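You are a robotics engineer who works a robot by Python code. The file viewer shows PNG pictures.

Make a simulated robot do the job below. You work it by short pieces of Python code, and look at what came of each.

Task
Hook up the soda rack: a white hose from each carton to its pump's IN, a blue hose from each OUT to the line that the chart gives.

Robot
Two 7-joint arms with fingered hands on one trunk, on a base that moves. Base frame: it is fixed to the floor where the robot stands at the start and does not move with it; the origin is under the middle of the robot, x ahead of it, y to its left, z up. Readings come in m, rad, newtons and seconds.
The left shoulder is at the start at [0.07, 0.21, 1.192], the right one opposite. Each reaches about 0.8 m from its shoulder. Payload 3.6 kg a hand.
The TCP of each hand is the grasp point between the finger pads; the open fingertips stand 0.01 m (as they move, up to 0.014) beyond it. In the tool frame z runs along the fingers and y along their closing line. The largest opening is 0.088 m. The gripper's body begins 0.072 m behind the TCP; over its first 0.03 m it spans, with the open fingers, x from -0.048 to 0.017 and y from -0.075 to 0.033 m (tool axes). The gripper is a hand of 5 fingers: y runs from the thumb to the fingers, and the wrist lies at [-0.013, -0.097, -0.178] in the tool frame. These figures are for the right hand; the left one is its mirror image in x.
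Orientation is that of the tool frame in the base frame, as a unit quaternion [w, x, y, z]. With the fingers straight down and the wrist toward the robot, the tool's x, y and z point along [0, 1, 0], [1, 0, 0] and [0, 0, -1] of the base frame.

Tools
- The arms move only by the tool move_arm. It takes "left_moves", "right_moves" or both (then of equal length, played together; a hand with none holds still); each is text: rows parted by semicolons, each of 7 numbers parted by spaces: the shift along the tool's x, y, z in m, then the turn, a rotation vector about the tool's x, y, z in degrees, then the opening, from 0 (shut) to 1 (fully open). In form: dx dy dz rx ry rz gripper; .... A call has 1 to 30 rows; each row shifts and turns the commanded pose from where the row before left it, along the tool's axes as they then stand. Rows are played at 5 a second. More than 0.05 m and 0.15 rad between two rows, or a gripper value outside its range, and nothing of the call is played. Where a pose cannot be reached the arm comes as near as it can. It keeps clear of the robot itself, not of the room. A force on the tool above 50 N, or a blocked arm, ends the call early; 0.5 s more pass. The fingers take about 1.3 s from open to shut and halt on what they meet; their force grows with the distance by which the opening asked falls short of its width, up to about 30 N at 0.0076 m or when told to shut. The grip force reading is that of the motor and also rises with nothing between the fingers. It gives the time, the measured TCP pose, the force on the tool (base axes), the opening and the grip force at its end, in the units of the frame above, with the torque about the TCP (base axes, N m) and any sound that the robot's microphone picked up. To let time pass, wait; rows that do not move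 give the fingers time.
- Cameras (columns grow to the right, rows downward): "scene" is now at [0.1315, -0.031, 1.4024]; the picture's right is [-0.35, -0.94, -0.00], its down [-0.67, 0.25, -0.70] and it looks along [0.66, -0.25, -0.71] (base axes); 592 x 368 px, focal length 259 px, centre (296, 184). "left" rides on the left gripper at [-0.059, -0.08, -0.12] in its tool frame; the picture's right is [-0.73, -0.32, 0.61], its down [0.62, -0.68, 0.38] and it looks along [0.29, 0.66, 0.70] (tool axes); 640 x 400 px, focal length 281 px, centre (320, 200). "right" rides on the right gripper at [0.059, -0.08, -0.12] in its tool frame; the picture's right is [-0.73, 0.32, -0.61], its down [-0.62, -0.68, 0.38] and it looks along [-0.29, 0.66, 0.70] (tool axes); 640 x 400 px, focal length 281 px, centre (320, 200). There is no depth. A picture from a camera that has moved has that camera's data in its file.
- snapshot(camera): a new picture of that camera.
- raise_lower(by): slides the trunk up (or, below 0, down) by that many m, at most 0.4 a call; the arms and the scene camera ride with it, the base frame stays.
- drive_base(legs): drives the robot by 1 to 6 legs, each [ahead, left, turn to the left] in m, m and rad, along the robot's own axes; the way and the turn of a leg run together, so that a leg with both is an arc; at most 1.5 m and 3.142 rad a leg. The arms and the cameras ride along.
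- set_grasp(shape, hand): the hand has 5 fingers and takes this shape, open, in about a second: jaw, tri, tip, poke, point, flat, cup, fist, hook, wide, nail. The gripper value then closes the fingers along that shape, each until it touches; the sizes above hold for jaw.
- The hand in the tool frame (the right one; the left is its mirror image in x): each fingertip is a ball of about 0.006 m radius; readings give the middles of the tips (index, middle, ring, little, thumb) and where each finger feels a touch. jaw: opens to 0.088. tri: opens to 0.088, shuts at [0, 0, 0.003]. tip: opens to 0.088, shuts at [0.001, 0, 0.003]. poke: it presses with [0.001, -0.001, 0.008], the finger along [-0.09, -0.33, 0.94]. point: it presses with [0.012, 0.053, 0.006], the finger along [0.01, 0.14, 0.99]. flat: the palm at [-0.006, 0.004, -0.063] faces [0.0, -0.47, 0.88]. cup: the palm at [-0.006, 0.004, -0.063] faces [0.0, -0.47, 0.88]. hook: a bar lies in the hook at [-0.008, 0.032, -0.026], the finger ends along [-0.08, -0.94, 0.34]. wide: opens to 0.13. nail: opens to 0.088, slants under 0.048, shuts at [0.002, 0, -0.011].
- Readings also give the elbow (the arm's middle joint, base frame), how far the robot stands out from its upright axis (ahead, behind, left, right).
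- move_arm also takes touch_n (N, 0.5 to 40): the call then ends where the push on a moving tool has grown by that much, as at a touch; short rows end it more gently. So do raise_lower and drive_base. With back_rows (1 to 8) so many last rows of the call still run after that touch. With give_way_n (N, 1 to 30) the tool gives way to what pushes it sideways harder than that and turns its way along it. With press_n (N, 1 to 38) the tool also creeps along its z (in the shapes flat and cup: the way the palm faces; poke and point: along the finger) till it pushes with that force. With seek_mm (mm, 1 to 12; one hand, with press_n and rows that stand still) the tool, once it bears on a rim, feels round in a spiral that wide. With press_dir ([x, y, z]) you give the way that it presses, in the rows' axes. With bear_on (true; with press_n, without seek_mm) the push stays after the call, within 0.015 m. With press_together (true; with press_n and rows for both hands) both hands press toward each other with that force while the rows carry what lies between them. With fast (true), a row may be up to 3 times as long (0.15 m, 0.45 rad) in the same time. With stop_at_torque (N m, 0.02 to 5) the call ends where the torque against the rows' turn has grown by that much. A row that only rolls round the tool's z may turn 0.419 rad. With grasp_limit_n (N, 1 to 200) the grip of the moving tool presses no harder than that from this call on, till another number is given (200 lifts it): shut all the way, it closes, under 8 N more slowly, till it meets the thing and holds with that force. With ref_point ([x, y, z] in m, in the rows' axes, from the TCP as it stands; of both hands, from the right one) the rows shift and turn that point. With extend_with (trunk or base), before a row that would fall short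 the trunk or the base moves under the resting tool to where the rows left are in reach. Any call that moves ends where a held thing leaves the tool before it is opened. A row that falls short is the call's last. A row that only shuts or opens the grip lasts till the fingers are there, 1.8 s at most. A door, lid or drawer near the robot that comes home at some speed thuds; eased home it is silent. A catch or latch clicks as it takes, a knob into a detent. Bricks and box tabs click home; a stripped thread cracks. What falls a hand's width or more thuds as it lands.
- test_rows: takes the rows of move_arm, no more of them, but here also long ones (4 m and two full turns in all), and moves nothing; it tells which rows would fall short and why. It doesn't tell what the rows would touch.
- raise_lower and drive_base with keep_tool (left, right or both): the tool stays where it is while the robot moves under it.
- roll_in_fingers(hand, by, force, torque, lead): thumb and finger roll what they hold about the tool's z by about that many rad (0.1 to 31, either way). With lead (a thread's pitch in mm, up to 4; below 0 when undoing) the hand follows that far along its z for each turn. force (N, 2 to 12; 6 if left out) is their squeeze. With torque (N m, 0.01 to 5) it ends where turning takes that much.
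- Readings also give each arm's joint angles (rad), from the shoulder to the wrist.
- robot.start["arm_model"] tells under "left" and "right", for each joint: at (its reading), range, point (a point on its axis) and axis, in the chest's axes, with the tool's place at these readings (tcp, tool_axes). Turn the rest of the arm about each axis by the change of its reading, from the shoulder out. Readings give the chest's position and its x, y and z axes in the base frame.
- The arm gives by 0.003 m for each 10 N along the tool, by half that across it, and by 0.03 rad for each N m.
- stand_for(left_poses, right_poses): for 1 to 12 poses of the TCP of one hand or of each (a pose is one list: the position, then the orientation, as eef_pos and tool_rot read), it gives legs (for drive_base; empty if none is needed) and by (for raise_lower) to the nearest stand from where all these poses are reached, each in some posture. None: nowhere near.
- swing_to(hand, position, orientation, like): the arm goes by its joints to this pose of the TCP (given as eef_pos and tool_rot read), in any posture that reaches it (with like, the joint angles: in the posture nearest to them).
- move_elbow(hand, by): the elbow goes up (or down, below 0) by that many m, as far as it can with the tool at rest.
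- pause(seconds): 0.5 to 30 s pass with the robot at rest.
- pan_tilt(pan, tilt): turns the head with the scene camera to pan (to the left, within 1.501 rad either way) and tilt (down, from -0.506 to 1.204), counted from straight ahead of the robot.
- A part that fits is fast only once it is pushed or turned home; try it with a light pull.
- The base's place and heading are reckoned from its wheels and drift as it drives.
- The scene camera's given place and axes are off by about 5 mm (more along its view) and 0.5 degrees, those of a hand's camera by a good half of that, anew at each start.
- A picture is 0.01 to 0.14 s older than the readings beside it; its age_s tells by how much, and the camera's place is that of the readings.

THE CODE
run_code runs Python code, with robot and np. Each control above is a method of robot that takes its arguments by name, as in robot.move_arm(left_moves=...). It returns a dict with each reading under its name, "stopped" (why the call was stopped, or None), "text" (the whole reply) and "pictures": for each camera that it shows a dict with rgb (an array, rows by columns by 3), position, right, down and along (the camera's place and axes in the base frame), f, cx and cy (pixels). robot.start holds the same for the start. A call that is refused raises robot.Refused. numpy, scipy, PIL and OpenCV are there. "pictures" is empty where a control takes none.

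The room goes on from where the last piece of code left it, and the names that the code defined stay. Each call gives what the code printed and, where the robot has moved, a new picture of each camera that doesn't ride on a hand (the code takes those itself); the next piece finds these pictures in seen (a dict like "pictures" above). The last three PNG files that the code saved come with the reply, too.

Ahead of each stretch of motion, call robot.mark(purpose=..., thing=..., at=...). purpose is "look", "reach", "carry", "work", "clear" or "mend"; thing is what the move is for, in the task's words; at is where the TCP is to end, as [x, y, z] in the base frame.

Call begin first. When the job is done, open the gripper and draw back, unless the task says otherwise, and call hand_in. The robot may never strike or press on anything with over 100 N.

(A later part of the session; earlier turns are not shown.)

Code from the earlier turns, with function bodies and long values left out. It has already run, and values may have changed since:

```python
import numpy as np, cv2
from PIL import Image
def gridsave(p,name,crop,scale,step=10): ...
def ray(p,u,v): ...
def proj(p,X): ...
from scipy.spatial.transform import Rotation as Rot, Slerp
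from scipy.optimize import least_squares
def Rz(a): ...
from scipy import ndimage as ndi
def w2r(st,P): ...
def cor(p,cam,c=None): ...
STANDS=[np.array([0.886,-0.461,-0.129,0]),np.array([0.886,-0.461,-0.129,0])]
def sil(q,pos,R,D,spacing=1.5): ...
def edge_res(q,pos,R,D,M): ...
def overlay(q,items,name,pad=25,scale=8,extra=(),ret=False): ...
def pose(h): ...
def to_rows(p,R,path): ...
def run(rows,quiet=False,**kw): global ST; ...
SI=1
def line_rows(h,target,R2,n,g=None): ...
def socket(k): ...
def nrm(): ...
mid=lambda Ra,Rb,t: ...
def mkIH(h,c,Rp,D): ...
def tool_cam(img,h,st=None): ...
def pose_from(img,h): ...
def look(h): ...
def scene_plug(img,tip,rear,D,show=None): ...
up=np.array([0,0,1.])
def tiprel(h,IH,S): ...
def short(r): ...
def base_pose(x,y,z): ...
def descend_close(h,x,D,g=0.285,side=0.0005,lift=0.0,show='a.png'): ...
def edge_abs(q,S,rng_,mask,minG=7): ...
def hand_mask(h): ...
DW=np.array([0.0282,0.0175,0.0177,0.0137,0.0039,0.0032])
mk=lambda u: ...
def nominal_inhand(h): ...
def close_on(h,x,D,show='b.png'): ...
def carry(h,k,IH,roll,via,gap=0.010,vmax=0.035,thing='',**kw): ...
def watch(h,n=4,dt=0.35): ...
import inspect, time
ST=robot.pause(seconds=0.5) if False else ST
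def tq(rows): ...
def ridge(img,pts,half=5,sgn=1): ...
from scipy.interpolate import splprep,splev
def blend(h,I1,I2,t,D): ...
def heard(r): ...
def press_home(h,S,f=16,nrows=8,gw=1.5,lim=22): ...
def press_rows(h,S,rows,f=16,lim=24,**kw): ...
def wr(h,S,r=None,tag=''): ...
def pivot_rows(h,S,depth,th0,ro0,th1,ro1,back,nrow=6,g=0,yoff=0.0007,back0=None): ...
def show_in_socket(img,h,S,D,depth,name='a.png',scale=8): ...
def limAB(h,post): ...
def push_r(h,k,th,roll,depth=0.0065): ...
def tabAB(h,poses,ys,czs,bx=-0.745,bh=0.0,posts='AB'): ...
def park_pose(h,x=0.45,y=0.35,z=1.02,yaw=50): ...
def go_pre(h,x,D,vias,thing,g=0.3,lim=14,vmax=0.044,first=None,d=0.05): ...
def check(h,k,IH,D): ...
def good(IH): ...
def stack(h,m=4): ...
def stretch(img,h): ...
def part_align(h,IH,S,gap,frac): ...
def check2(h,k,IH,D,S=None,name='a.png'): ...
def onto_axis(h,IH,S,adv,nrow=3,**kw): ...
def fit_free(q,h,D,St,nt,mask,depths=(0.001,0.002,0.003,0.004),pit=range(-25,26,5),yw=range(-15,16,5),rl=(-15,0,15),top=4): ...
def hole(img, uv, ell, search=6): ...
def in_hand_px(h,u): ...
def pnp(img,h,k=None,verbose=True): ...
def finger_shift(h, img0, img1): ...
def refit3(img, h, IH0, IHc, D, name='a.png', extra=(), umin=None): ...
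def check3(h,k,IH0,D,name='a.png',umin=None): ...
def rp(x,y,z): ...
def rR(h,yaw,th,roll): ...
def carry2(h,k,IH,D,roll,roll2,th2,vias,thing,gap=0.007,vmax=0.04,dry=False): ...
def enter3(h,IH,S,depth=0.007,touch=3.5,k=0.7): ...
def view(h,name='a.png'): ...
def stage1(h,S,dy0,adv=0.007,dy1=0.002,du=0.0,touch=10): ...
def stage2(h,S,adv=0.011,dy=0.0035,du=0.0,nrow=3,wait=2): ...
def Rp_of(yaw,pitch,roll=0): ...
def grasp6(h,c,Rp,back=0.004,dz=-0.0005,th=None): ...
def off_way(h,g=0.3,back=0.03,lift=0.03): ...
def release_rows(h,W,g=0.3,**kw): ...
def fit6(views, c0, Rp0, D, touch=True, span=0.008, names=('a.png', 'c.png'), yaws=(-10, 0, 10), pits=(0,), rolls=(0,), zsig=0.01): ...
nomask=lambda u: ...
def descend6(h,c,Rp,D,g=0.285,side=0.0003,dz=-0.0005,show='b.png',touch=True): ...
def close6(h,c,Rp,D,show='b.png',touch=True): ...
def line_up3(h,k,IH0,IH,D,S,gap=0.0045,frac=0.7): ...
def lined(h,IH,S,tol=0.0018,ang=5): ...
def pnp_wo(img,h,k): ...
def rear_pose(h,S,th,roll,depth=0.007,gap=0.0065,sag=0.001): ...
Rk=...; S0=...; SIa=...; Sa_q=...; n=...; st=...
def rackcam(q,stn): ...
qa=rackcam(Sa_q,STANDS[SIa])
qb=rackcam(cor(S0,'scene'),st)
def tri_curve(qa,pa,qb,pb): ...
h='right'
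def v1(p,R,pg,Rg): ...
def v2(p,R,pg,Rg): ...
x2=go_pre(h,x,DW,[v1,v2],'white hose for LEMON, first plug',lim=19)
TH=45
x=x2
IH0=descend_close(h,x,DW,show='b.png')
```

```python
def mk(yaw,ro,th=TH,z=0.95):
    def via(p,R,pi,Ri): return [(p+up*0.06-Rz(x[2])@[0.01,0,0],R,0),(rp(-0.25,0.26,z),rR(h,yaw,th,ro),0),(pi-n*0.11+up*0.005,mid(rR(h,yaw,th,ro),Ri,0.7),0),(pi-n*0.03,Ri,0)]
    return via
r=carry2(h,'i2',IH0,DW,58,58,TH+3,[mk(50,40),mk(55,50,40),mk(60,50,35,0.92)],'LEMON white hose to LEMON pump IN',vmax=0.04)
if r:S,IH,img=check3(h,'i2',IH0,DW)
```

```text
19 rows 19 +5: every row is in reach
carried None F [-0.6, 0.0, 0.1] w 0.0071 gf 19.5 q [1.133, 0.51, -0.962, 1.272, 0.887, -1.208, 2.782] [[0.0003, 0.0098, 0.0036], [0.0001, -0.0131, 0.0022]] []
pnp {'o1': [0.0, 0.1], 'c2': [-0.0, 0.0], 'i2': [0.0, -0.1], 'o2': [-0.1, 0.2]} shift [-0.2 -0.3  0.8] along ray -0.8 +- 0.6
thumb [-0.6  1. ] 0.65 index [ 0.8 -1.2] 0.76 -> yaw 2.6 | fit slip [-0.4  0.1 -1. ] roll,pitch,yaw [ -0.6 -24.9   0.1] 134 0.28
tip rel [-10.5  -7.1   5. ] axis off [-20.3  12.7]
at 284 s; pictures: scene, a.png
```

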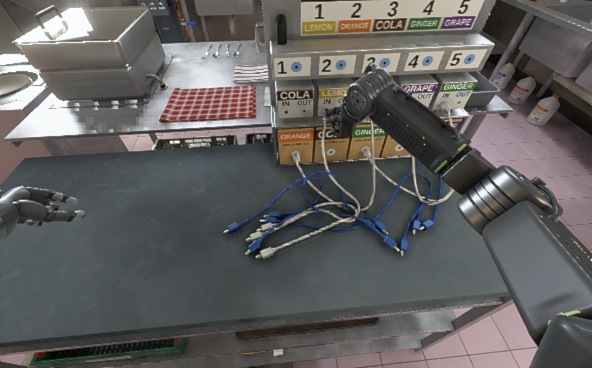

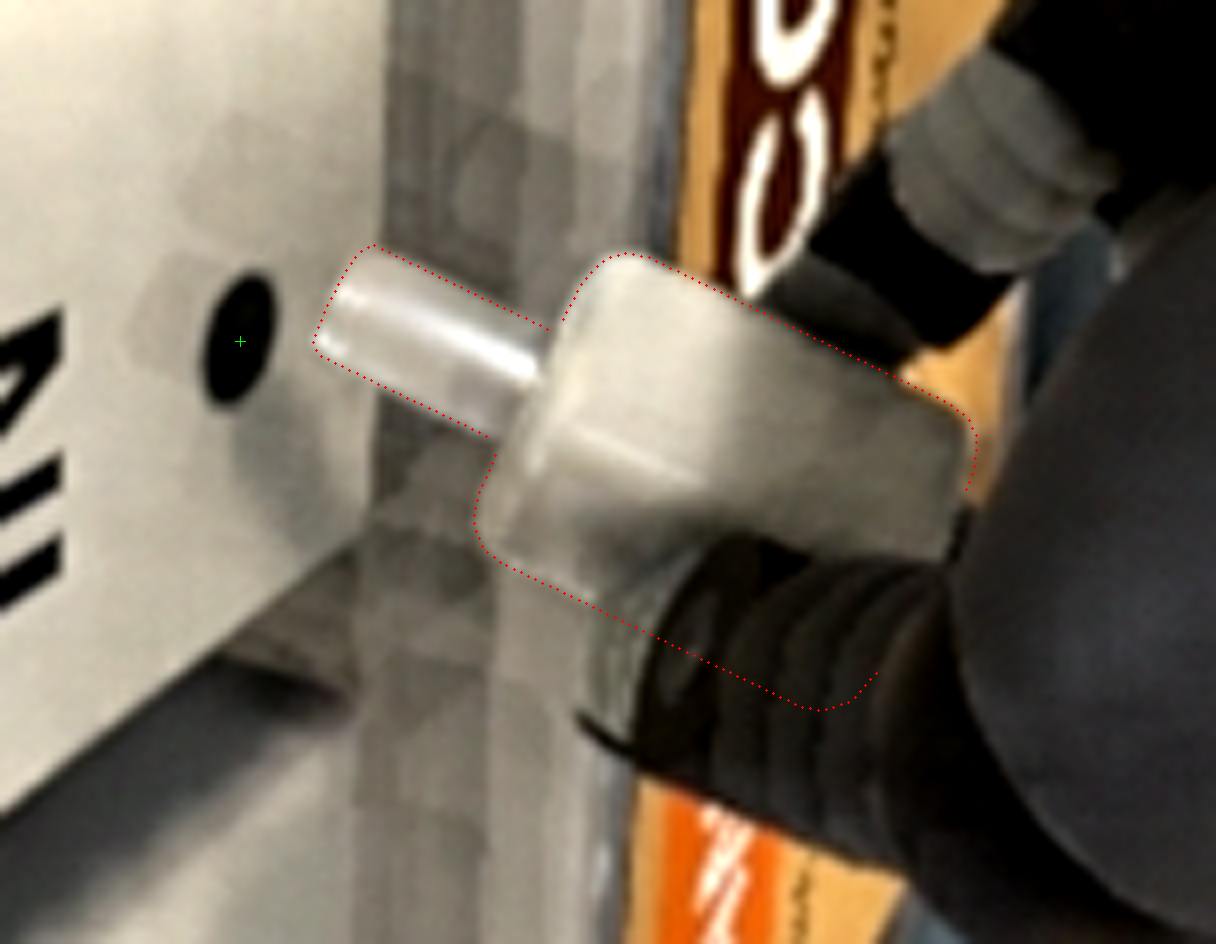

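```python
def pnp_auto(img,h,k,IH):
    q=cor(img,h);p,R=pose_from(img,h);d=np.linalg.norm(proj(q,socket(k))-proj(q,p+R@IH['tip']))
    return pnp(img,h,k) if d>11 else pnp_wo(img,h,k)
def check3(h,k,IH0,D,name='a.png',umin=None,IHc=None):
    img=look(h);p,R=pose(h);S=pnp_auto(img,h,k,IHc or IH0);I2=refit3(img,h,IH0,IH0,D,name,extra=[R.T@(S-p)],umin=umin)
    a=Rz(STANDS[SI][2]).T@R@I2['a'];print('tip rel',tiprel(h,I2,S).round(1),'axis off',np.degrees(a[1:]).round(1),'hand tilt',round(np.degrees(np.arcsin(R[:,2]@nrm())),1));return S,I2,img
src=inspect.getsource(refit3).replace('np.arange(-27,13,3)','np.arange(-39,13,3)').replace('(a/0.35)**2*0.5','(a/0.5)**2*0.5').replace('[0.04,0.3,sy*0.6]','[0.04,0.5,sy*0.6]');exec(src)
def line_up3(h,k,IH0,IH,D,S,gap=0.0045,frac=0.7):
    pi,Ri=part_align(h,IH,S,gap,frac);p,R=pose(h);t0=p+R@IH['tip'];t1=pi+Ri@IH['tip']
    m=max(2,int(np.ceil(max(np.linalg.norm(t1-t0)/0.006,Rot.from_matrix(R.T@Ri).magnitude()/0.09))));path=[]
    for i in range(m):
        t=(i+1)/m;Rt=mid(R,Ri,t);path.append((t0+(t1-t0)*t-Rt@IH['tip'],Rt,0))
    r=run({h:to_rows(p,R,path)},quiet=True);short(r);print('F',r[h+'_contact_force'],'gf',r[h+'_grip_force'],r[h+'_gripper_width'])
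    return check3(h,k,IH0,D,name='b.png',IHc=IH)
robot.mark(purpose='work',thing='LEMON white hose into LEMON pump IN',at=(part_align(h,IH,S,-0.0137,0.8)[0]).tolist())
S,IH,img=line_up3(h,'i2',IH0,IH,DW,S,gap=0.006,frac=0.83)
```

```text
F [-0.8, 0.0, -0.5] gf 19.0 0.0071
pnp {'i1': [-0.1, 0.0], 'o1': [0.1, 0.1], 'i2': [0.0, -0.1], 'o2': [-0.1, 0.2]} shift [ 0.4 -0.2  0.9] along ray -0.8 +- 0.7
thumb [-1.  -3.2] 0.63 index [ 0.4 -1.2] 0.84 -> yaw 2.6 | fit slip [-0.6  0.1 -0.3] roll,pitch,yaw [ -7.8 -33.8  -0.3] 134 0.48
tip rel [-7.3 -5.1  4. ] axis off [-8.6 10. ] hand tilt 24.3
at 286 s; pictures: scene, b.png
```

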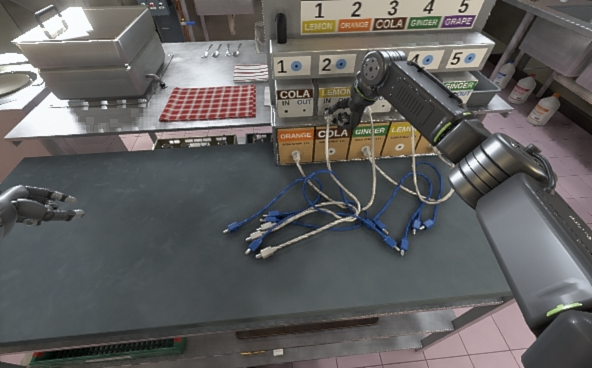

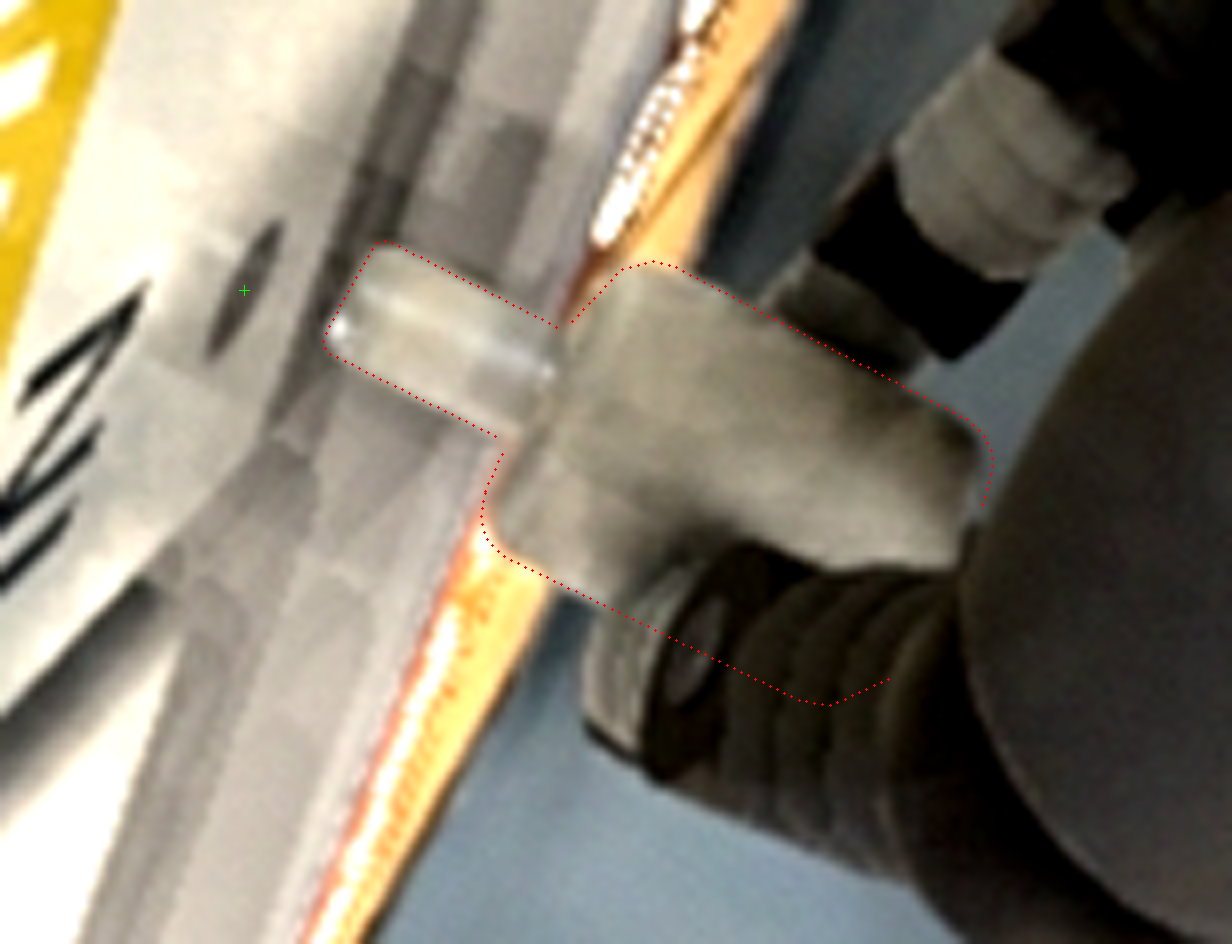

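```python
def finger_shift(h,img0,img1):
    q=tool_cam(img1,h);out=[]
    def feat(im):
        g=ndi.gaussian_filter(np.log(im['rgb'].astype('f4').mean(2)+8),0.7);return g-ndi.gaussian_filter(g,4.0)
    a,b=feat(img0),feat(img1);dy=None
    for (u0,u1,v0,v1),X in (((320,340,205,230),[0,0.018,-0.012]),((290,310,264,283),[0,-0.015,-0.004])):
        if h=='left':u0,u1=640-u1,640-u0
        m=9;c=cv2.matchTemplate(b[v0-m:v1+m,u0-m:u1+m],a[v0:v1,u0:u1],cv2.TM_CCOEFF_NORMED)
        X=np.array(X);J=np.stack([proj(q,X+e*1e-3)-proj(q,X) for e in np.eye(3)[:2]],1)
        gx,gy=np.meshgrid(np.arange(-4.5,4.51,0.1),np.arange(-3,3.01,0.1));s=np.stack([gx,gy],-1)@J.T+m
        sc=ndi.map_coordinates(c,[s[...,1],s[...,0]],order=3,mode='nearest');pen=0 if dy is None else 0.06*(gy-dy)**2
        j=np.unravel_index((sc-pen).argmax(),sc.shape);out.append((np.array([gx[j],gy[j]])*1e-3,sc[j]))
        if dy is None:dy=gy[j]
    return out[::-1]
p,R=pose(h);IH=refit3(img,h,IH0,IH0,DW,'a.png',extra=[R.T@(S-p)])
a=Rk.T@R@IH['a'];print('tip rel',tiprel(h,IH,S).round(1),'axis off',np.degrees(a[1:]).round(1),np.array(ST[h+'_fingertips'])[[0,4]].tolist())
gridsave(IH0['img'],'b.png',(240,195,350,290),9,5);gridsave(stretch(img,h),'c.png',(240,195,350,290),9,5)
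```

```text
thumb [-0.3 -0.8] 0.47 index [ 0.1 -1. ] 0.75 -> yaw 0.8 | fit slip [-0.9  0.6  0.2] roll,pitch,yaw [ -5.  -22.9  -4.9] 134 0.36
tip rel [-6.5 -2.4 -1.2] axis off [-3.2 -1.2] [[0.0003, 0.0098, 0.0036], [0.0001, -0.0131, 0.0022]]
at 286 s; pictures: a.png, b.png, c.png
```

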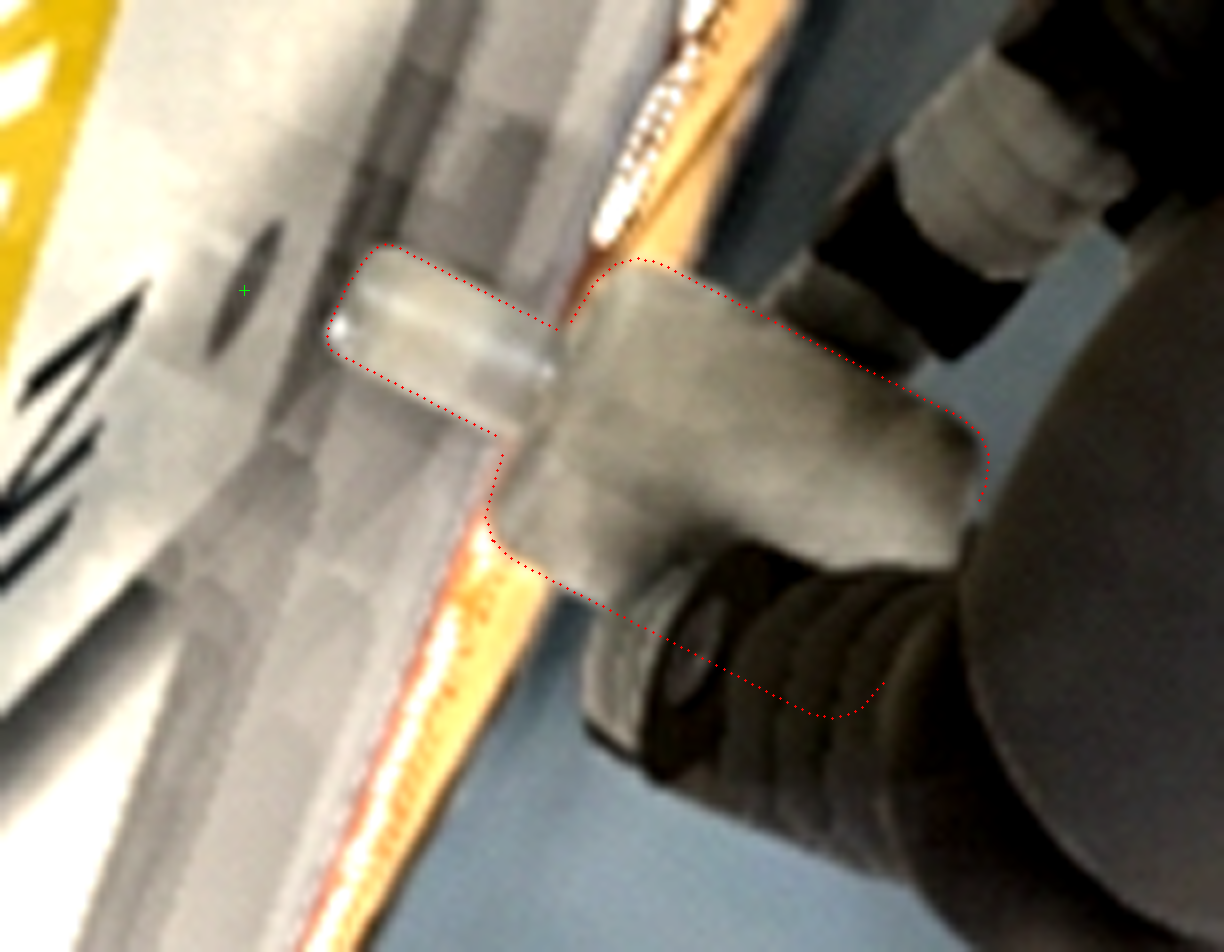

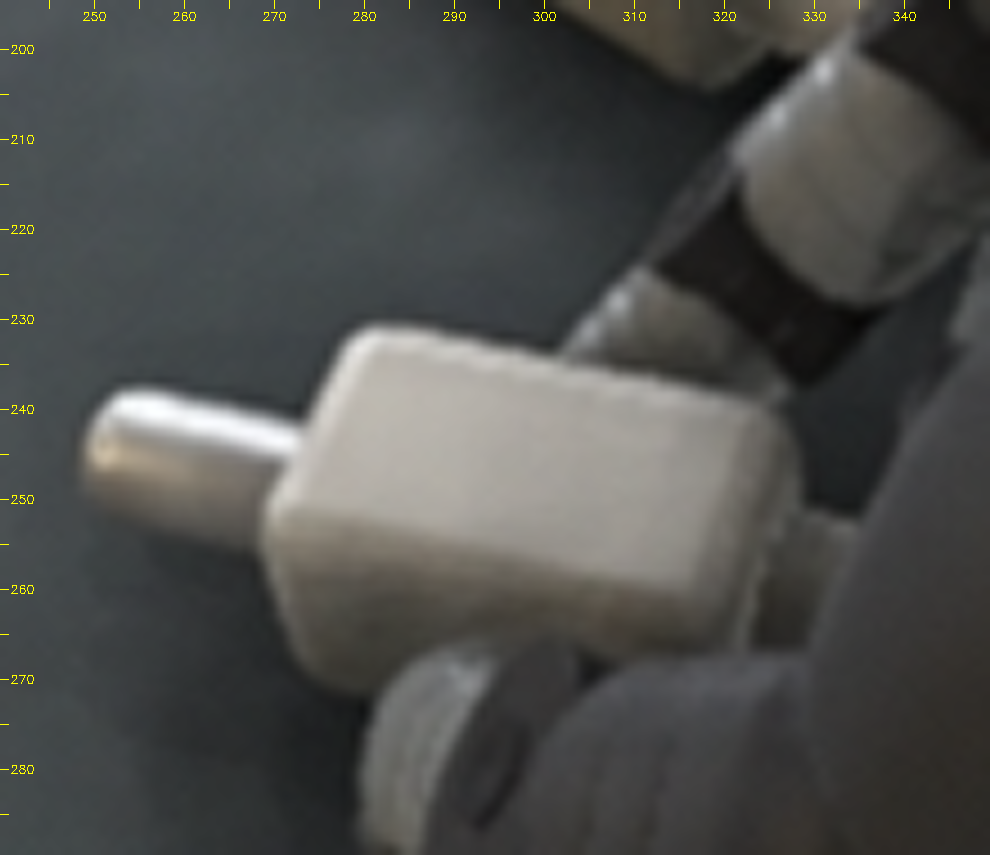

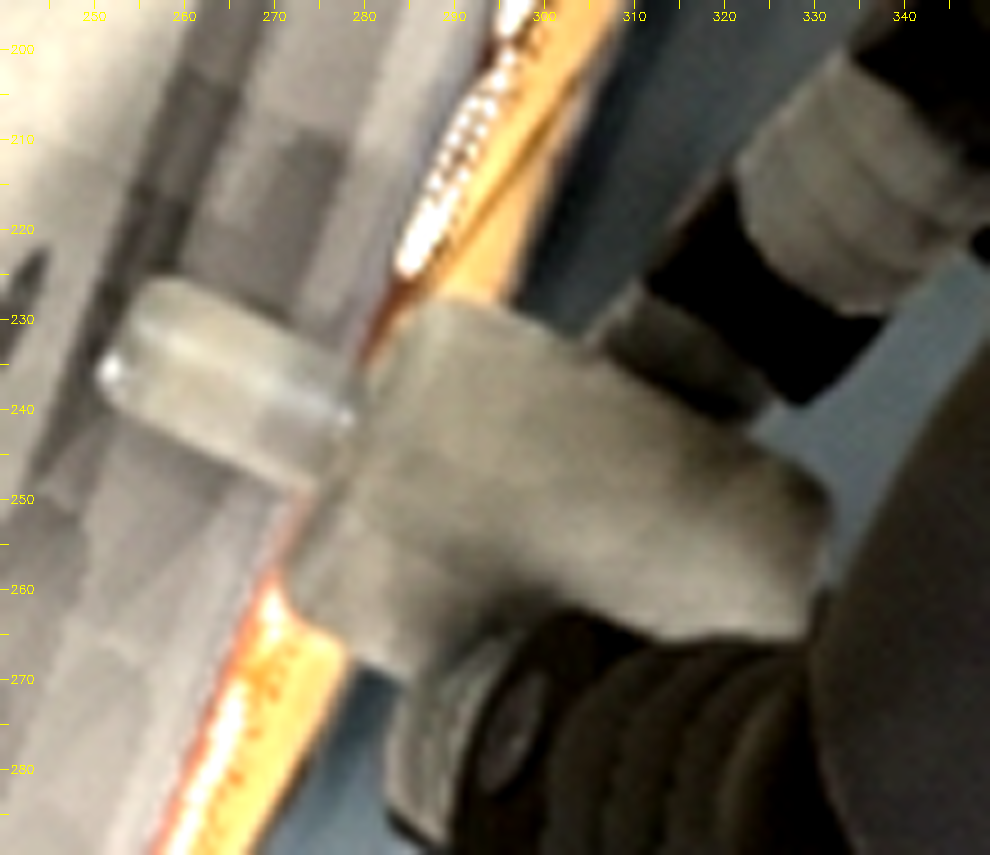

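```python
im=stretch(stack(h,3),h);q=tool_cam(im,h);mask=hand_mask(h);c0,R0=IH0['c'],IH0['R'];piv=np.array([0,c0[1],0.0028])
def PRx(x):
    Rr=R0@Rot.from_rotvec([0,0,x[5]]).as_matrix()@Rot.from_rotvec([x[3],0,0]).as_matrix()@Rot.from_rotvec([0,x[4],0]).as_matrix()
    return piv+Rr@R0.T@(c0-piv)+R0@x[:3],Rr
SOL={}
for pt in (-20,-23,-26,-29,-32,-35):
    x_=np.r_[-0.0005,0,0,-0.05,np.radians(pt),np.radians(-0.4*(pt+33))]
    for it in range(4):
        M=edge_abs(q,sil(q,*PRx(x_),DW,1.0),2.0 if it<2 else 1.2,mask)
        f=lambda x:np.r_[edge_res(q,*PRx(x),DW,M),x[:3]/[0.003,0.0008,0.002],x[3]/0.15,(x[4]-np.radians(pt))/1e-4,x[5]/0.2]
        s=least_squares(f,x_,loss='soft_l1',f_scale=0.4,x_scale=[1e-3]*3+[.03]*3,max_nfev=20);x_=s.x
    I=mkIH(h,*PRx(x_),DW);SOL[pt]=I
    print(pt,'cost',round(s.cost,2),len(M),'rms',round(np.std(s.fun[:-6]),3),'slip',(x_[:3]*1e3).round(1),'roll,yaw',np.degrees(x_[[3,5]]).round(1),'tip',tiprel(h,I,S).round(1))
gridsave(im,'a.png',(245,215,305,275),16,5)
```

```text
-20 cost 6.54 129 rms 0.329 slip [-1.2  1.   0.7] roll,yaw [-4.9 -6.3] tip [-6.6 -1.8 -2.2]
-23 cost 6.1 132 rms 0.324 slip [-0.8  0.3 -0.2] roll,yaw [-5.8 -5. ] tip [-6.5 -2.2 -1.5]
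-26 cost 6.52 132 rms 0.34 slip [-0.6  0.  -0.5] roll,yaw [-6.7 -3.8] tip [-6.5 -2.8 -0.3]
-29 cost 7.59 135 rms 0.379 slip [-0.5 -0.1 -0.5] roll,yaw [-7.7 -2.7] tip [-6.7 -3.6  1.2]
-32 cost 7.91 132 rms 0.405 slip [-0.5 -0.1 -0.3] roll,yaw [-9.3 -2.2] tip [-7.  -4.5  2.9]
-35 cost 7.21 131 rms 0.387 slip [-0.6 -0.1 -0.3] roll,yaw [-10.3  -1.2] tip [-7.5 -5.3  4.5]
at 286 s; pictures: a.png
```

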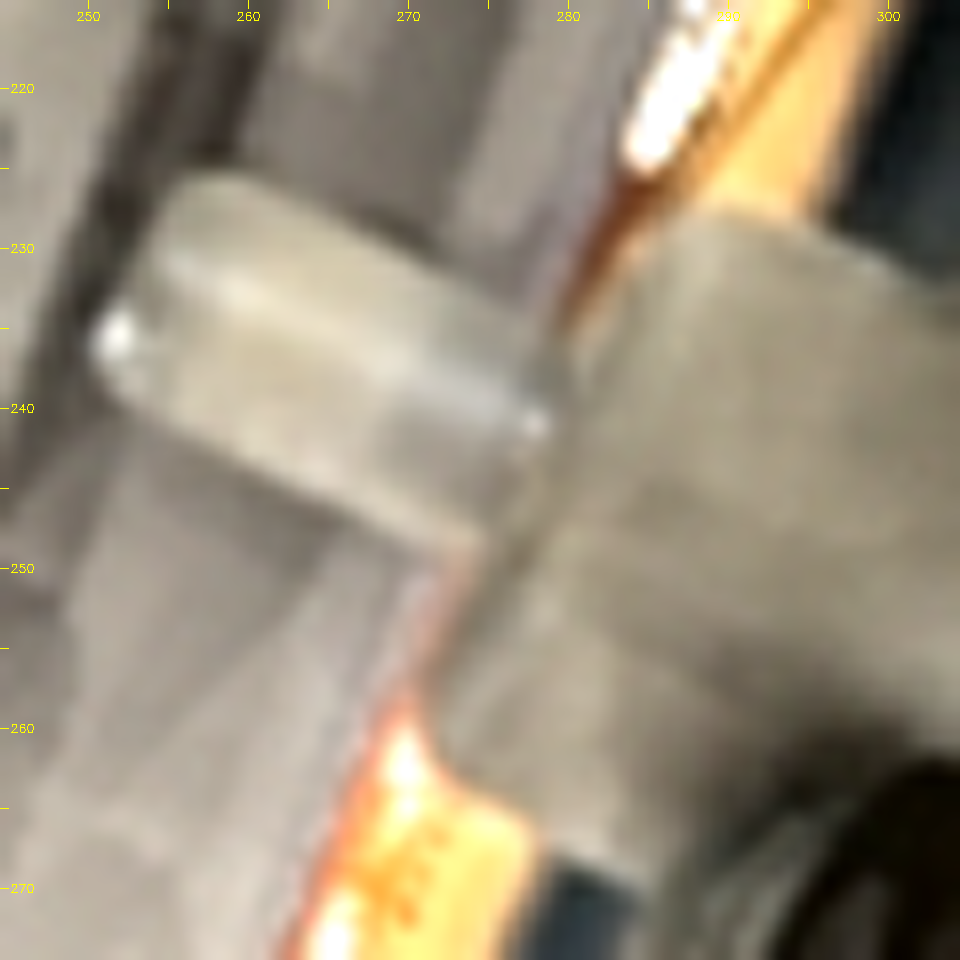

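```python
IH=blend(h,SOL[-26],SOL[-29],0.5,DW)
pi,Ri=part_align(h,IH,S,0.0035,0.0);r=run(line_rows(h,pi,Ri,2),quiet=True)
img=look(h);S=pnp_wo(img,h,'i2');p,R=pose(h);print(tiprel(h,IH,S).round(1))
overlay(tool_cam(stretch(img,h),h),[(IH['c'],IH['R'],DW)],'b.png',30,8,extra=[R.T@(S-p)])
```

```text
pnp {'i1': [0.0, -0.1], 'o1': [0.0, 0.1], 'o2': [-0.0, 0.0]} shift [ 0.7 -0.5  0.9] along ray -0.9 +- 0.7
[-2.2 -0.   0.5]
at 287 s; pictures: scene, b.png
```

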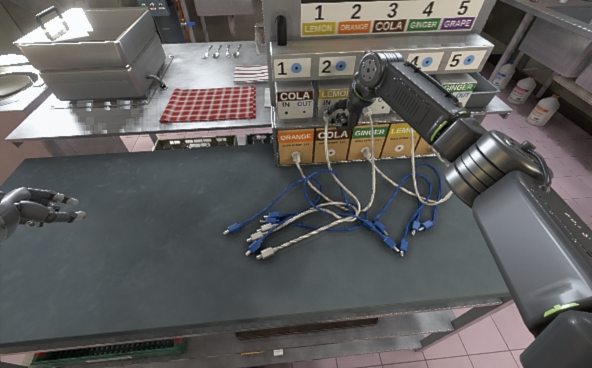

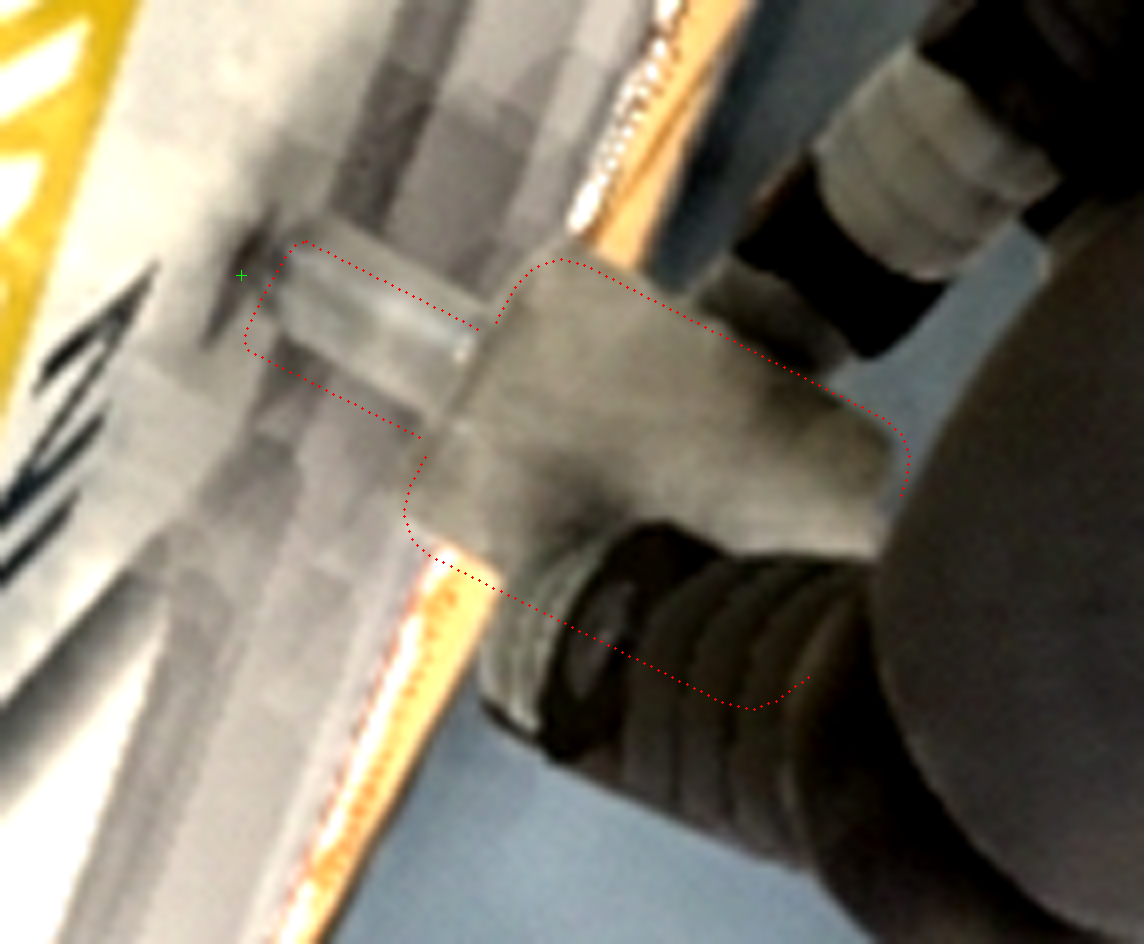

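```python
t0=time.time();ims=[look(h) for i in range(6)];print(time.time()-t0,[i.get('age_s') for i in ims])
sl=(slice(210,290),slice(240,340));M_=np.concatenate([np.concatenate([stretch(a,h)['rgb'][sl] for a in ims[j:j+3]],1) for j in (0,3)],0)
Image.fromarray(cv2.resize(M_,None,fx=4,fy=4,interpolation=cv2.INTER_CUBIC)).save('a.png')
g=[a['rgb'][sl].astype(float).mean(2) for a in ims];print([round(float(np.abs(ndi.gaussian_filter(a-g[-1],1)).mean()),2) for a in g[:-1]])
print(np.array(ST[h+'_fingertips'])[[0,4]].tolist(),ST[h+'_grip_force'],ST[h+'_gripper_width'],ST.get(h+'_touch'),ST[h+'_contact_force'])
```

```text
9.98623776435852 [0.033, 0.033, 0.033, 0.033, 0.033, 0.033]
[1.72, 8.69, 2.53, 3.53, 5.21]
[[0.0003, 0.0098, 0.0036], [0.0007, -0.0131, 0.002]] 19.5 0.0073 [[0.0001, 0.0084, 0.0037], None, None, None, [0.0009, -0.0089, 0.0028]] [-1.0, -0.1, -0.4]
at 289 s; pictures: a.png
```

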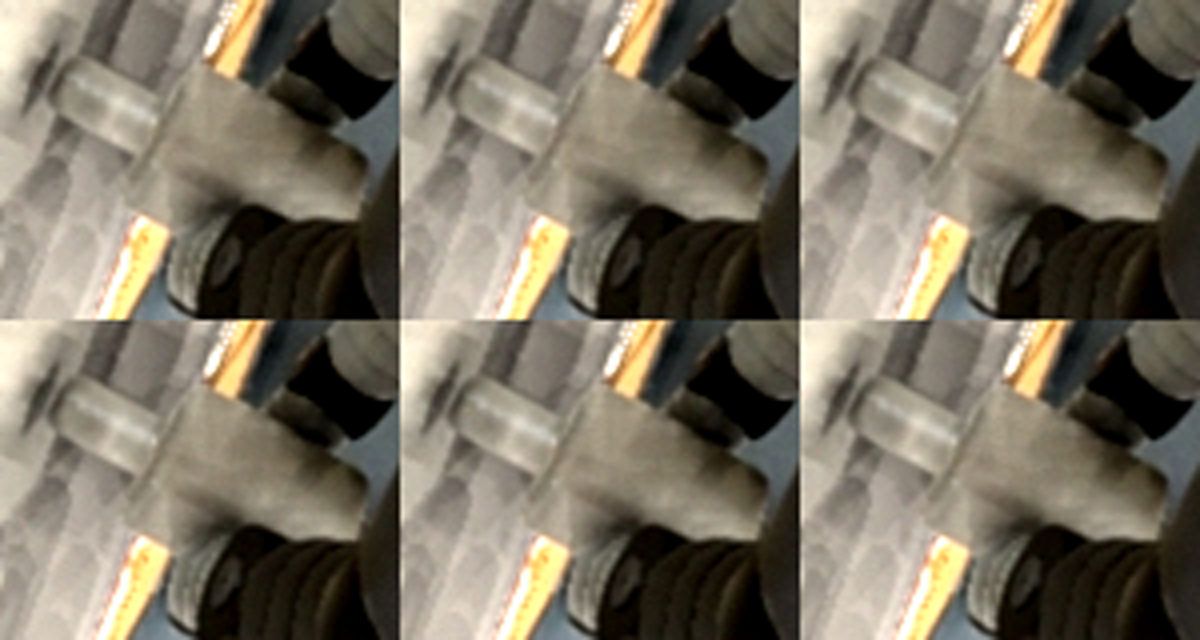

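```python
img=dict(ims[-1]);img['rgb']=np.mean([a['rgb'].astype(float) for a in ims[-4:]],0).round().astype(np.uint8)
S=pnp_wo(img,h,'i2');im=stretch(img,h);q=tool_cam(im,h);print(finger_shift(h,IH0['img'],img))
def scan_pitch(pts,yaw_of,roll0=-0.1):
    SOL={}
    for pt in pts:
        x_=np.r_[-0.0005,0,0,roll0,np.radians(pt),np.radians(yaw_of(pt))]
        for it in range(5):
            M=edge_abs(q,sil(q,*PRx(x_),D_,1.0),2.5 if it<3 else 1.2,mask)
            f=lambda x:np.r_[edge_res(q,*PRx(x),D_,M),x[:3]/[0.003,0.0008,0.002],x[3]/0.15,(x[4]-np.radians(pt))/1e-4,x[5]/0.2]
            s=least_squares(f,x_,loss='soft_l1',f_scale=0.4,x_scale=[1e-3]*3+[.03]*3,max_nfev=15);x_=s.x
        I=mkIH(h,*PRx(x_),D_);SOL[pt]=I;fc=I['c']+I['a']*0.014;v=q['position']-fc;a=Rk.T@pose(h)[1]@I['a']
        print(pt,'cost',round(s.cost,2),len(M),'slip',(x_[:3]*1e3).round(1),'roll,yaw',np.degrees(x_[[3,5]]).round(1),'face deg',round(np.degrees(v@I['a']/np.linalg.norm(v)),1),'tip',tiprel(h,I,S).round(1),'axis',np.degrees(a[1:]).round(1))
    return SOL
D_=DW;SOL=scan_pitch((-27,-30,-33,-36),lambda pt:-0.4*(pt+40))
gridsave(im,'a.png',(245,210,305,270),16,5)
```

```text
pnp {'i1': [0.0, -0.1], 'o1': [0.0, 0.2], 'o2': [-0.0, 0.0]} shift [ 0.6 -0.5  0.8] along ray -0.8 +- 0.7
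[(array([ 0.0003, -0.0007]), np.float32(0.45151946)), (array([-0.0001, -0.0009]), np.float32(0.76245546))]
-27 cost 5.86 129 slip [-0.3 -0.2 -0.4] roll,yaw [-7.4 -6.1] face deg -1.4 tip [-2.  -0.6 -0.9] axis [-6.4  1.2]
-30 cost 6.17 128 slip [-0.  -0.5 -0.7] roll,yaw [-7.9 -4.9] face deg 2.0 tip [-2.1 -1.2  0.2] axis [-7.8  4.3]
-33 cost 6.35 126 slip [ 0.1 -0.6 -0.7] roll,yaw [-8.9 -4. ] face deg 5.4 tip [-2.2 -2.   1.7] axis [-9.3  7.3]
-36 cost 6.49 124 slip [-0.1 -0.5 -0.6] roll,yaw [-10.3  -3.6] face deg 8.8 tip [-2.9 -2.9  3.5] axis [-10.7  10.2]
at 289 s; pictures: a.png
```

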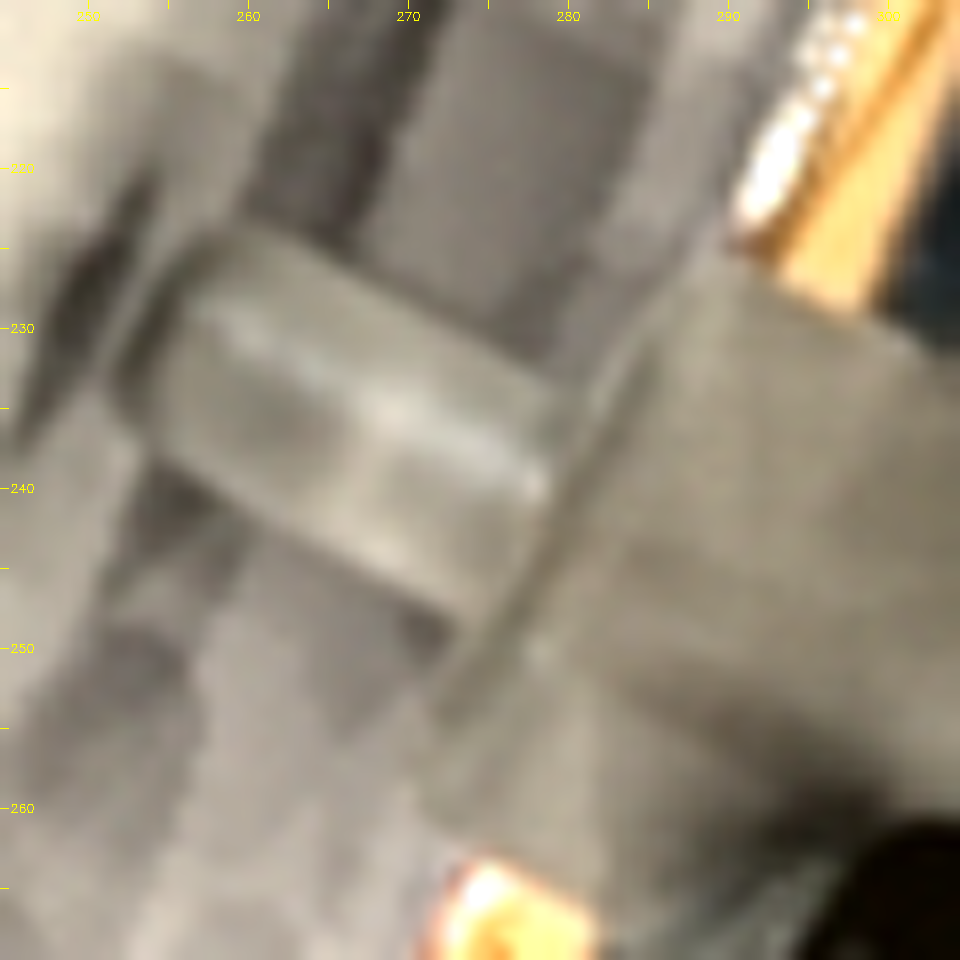

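```python
IH=SOL[-30];r=enter3(h,IH,S,depth=0.006,touch=3,k=0.9);img=view(h)
```

```text
enter stopped in row 5 ( pinch rel [-25.8   2.2  -4.8] F [-2.2  0.5 -2.5] Ftool [-2.7  1.9  0.7] M [ 0.01 -0.09 -0.01] gf 19.4 [[0.3, 9.8, 3.6], [0.3, -12.1, 1.9]] []
  tip rel [ 4.1 -1.9 -1. ]
at 291 s; pictures: scene, a.png
```

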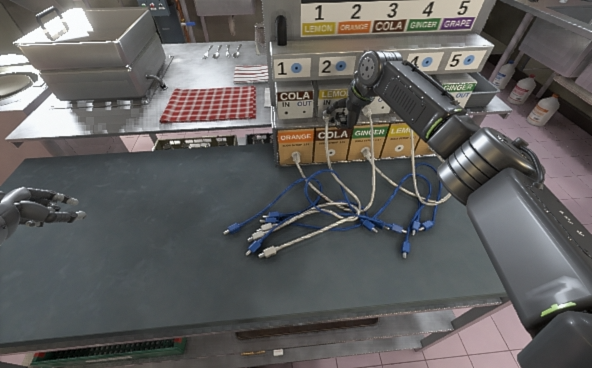

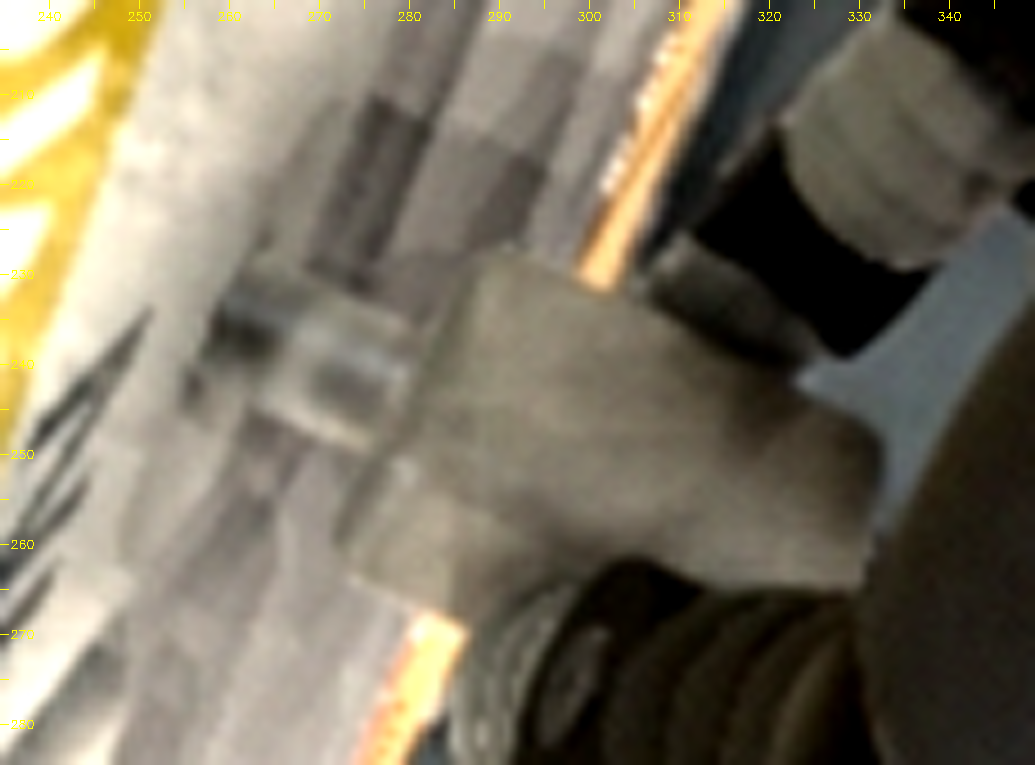

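```python
def plug_axes(h):
    p,R=pose(h);n=nrm();y=R[:,1]-n*(R[:,1]@n);y/=np.linalg.norm(y);u=np.cross(n,y);u=u if u@(-R[:,2]+(R[:,0] if h=='right' else -R[:,0]))>0 else -u
    return n,y,u
def cmd_pose(h):
    p,R=pose(h);F=np.array(ST[h+'_contact_force']);n=nrm();Fa=n*(F@n);return p-Fa/3000-(F-Fa)/2400,R
def flatten(h,S,dth,over=0.0025,adv=0.001,m=5):
    p,R=cmd_pose(h);n,y,u=plug_axes(h);ft=np.array(ST[h+'_fingertips']);piv=np.array([0,(ft[0,1]+ft[4,1])/2,0.003])
    P0=p+R@piv;P1=S+n*((P0-S)@n+adv);sg=1 if (np.cross(R[:,1],R[:,2])@n)>0 else -1;path=[]
    print('pinch lateral move',(Rz(STANDS[SI][2]).T@(P1-P0)*1e3).round(1))
    for i in range(m):
        t=(i+1)/m;Rt=R@Rot.from_rotvec([0,sg*np.radians(dth)*t,0]).as_matrix();tl=min(1,t*1.7)
        d=P1-P0;dn=n*(d@n);path.append((P0+dn*t+(d-dn+u*over)*tl-Rt@piv,Rt,0))
    path.append((P1+u*over*0.3-Rt@piv,Rt,0))
    r=run({h:to_rows(p,R,path)},quiet=True);wr(h,S,r,'flatten');print('  tilt',round(np.degrees(np.arcsin(pose(h)[1][:,2]@n)),1),r[h+'_gripper_width']);return r
r=flatten(h,S,20);img=view(h)
```

```text
pinch lateral move [ 1.  -3.8  3.6]
flatten None pinch rel [-25.5  -0.8  -1.6] F [-1.6  1.5 -5.5] Ftool [-4.1  3.9  1.9] M [-0.01 -0.13  0.03] gf 19.3 [[0.2, 11.3, 4.0], [0.3, -12.1, 1.9]] []
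  tilt 44.3 0.006
at 293 s; pictures: scene, a.png
```

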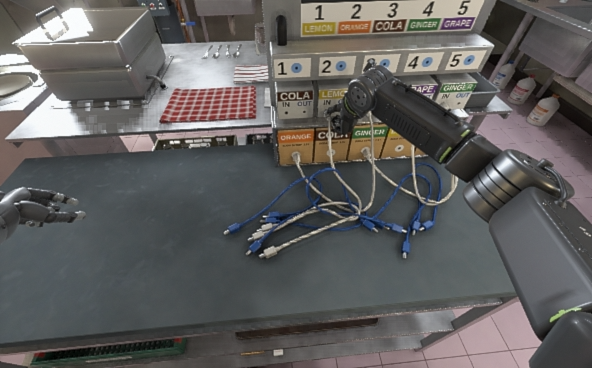

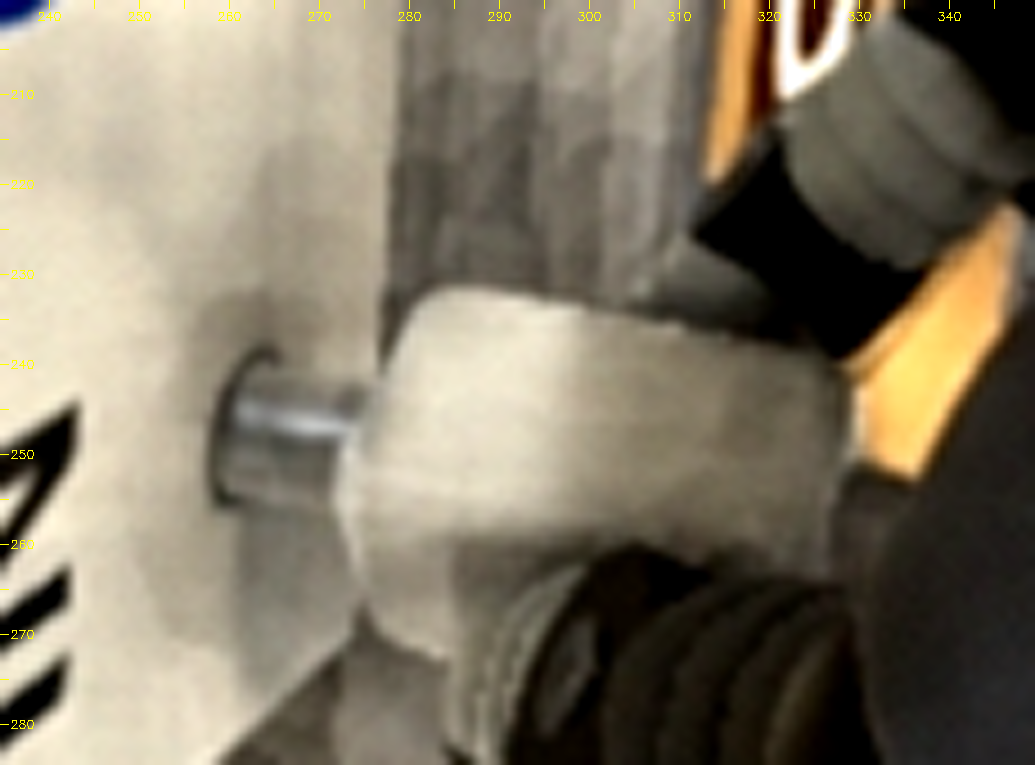

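```python
r=stage1(h,S,-0.0012,adv=0.008,dy1=0.001,du=-0.0018);img=view(h)
```

```text
stage1 stopped in row 4 ( pinch rel [-21.9  -0.3  -2.8] F [-7.1  1.8 -1.7] Ftool [-6.8  0.5 -3.2] M [-0.01 -0.01  0.01] gf 19.0 [[0.2, 11.3, 4.0], [0.3, -12.1, 1.9]] []
at 295 s; pictures: scene, a.png
```

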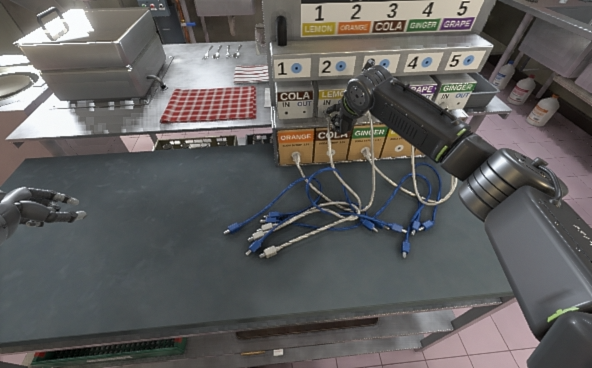

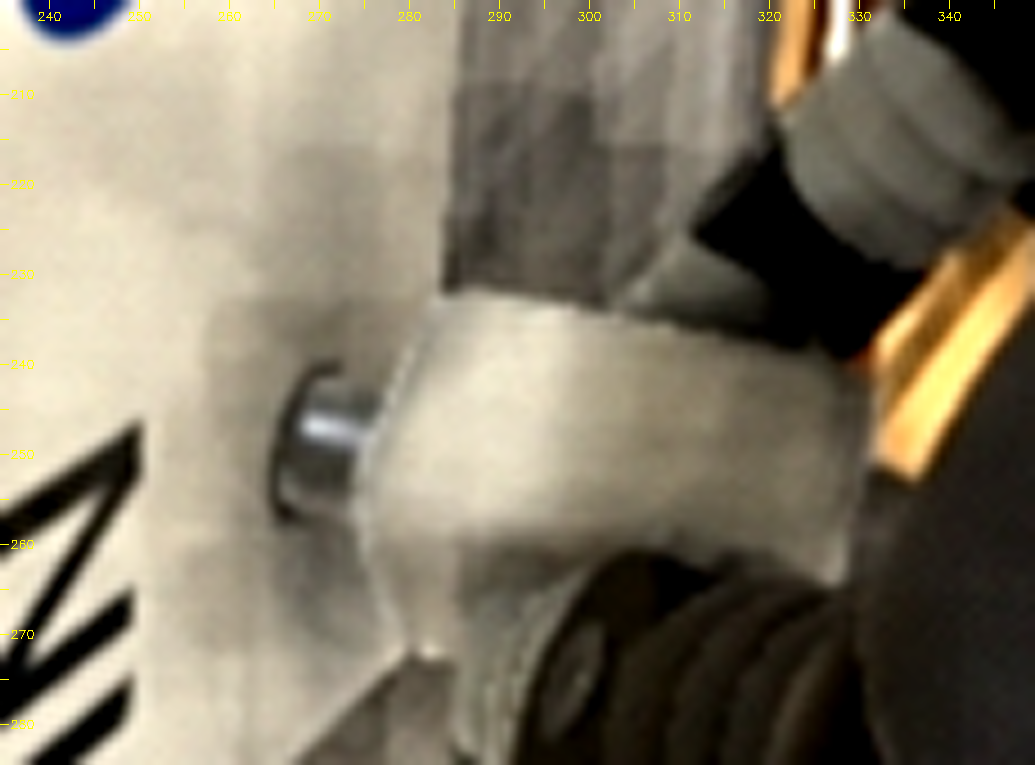

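```python
n_,y_,u_=plug_axes(h);p,R=pose(h)
r=run({h:to_rows(p,R,[(p+n*0.0025-y_*0.001,R,0),(p+n*0.005-y_*0.002,R,0)])},quiet=True);wr(h,S);img=view(h)
```

```text
None pinch rel [-18.    0.5  -2.3] F [-12.3   0.3  -4.6] Ftool [-10.7   3.8  -6.6] M [-0.01 -0.01 -0.01] gf 18.7 [[0.2, 11.3, 4.0], [0.3, -12.1, 1.9]] []
at 296 s; pictures: scene, a.png
```

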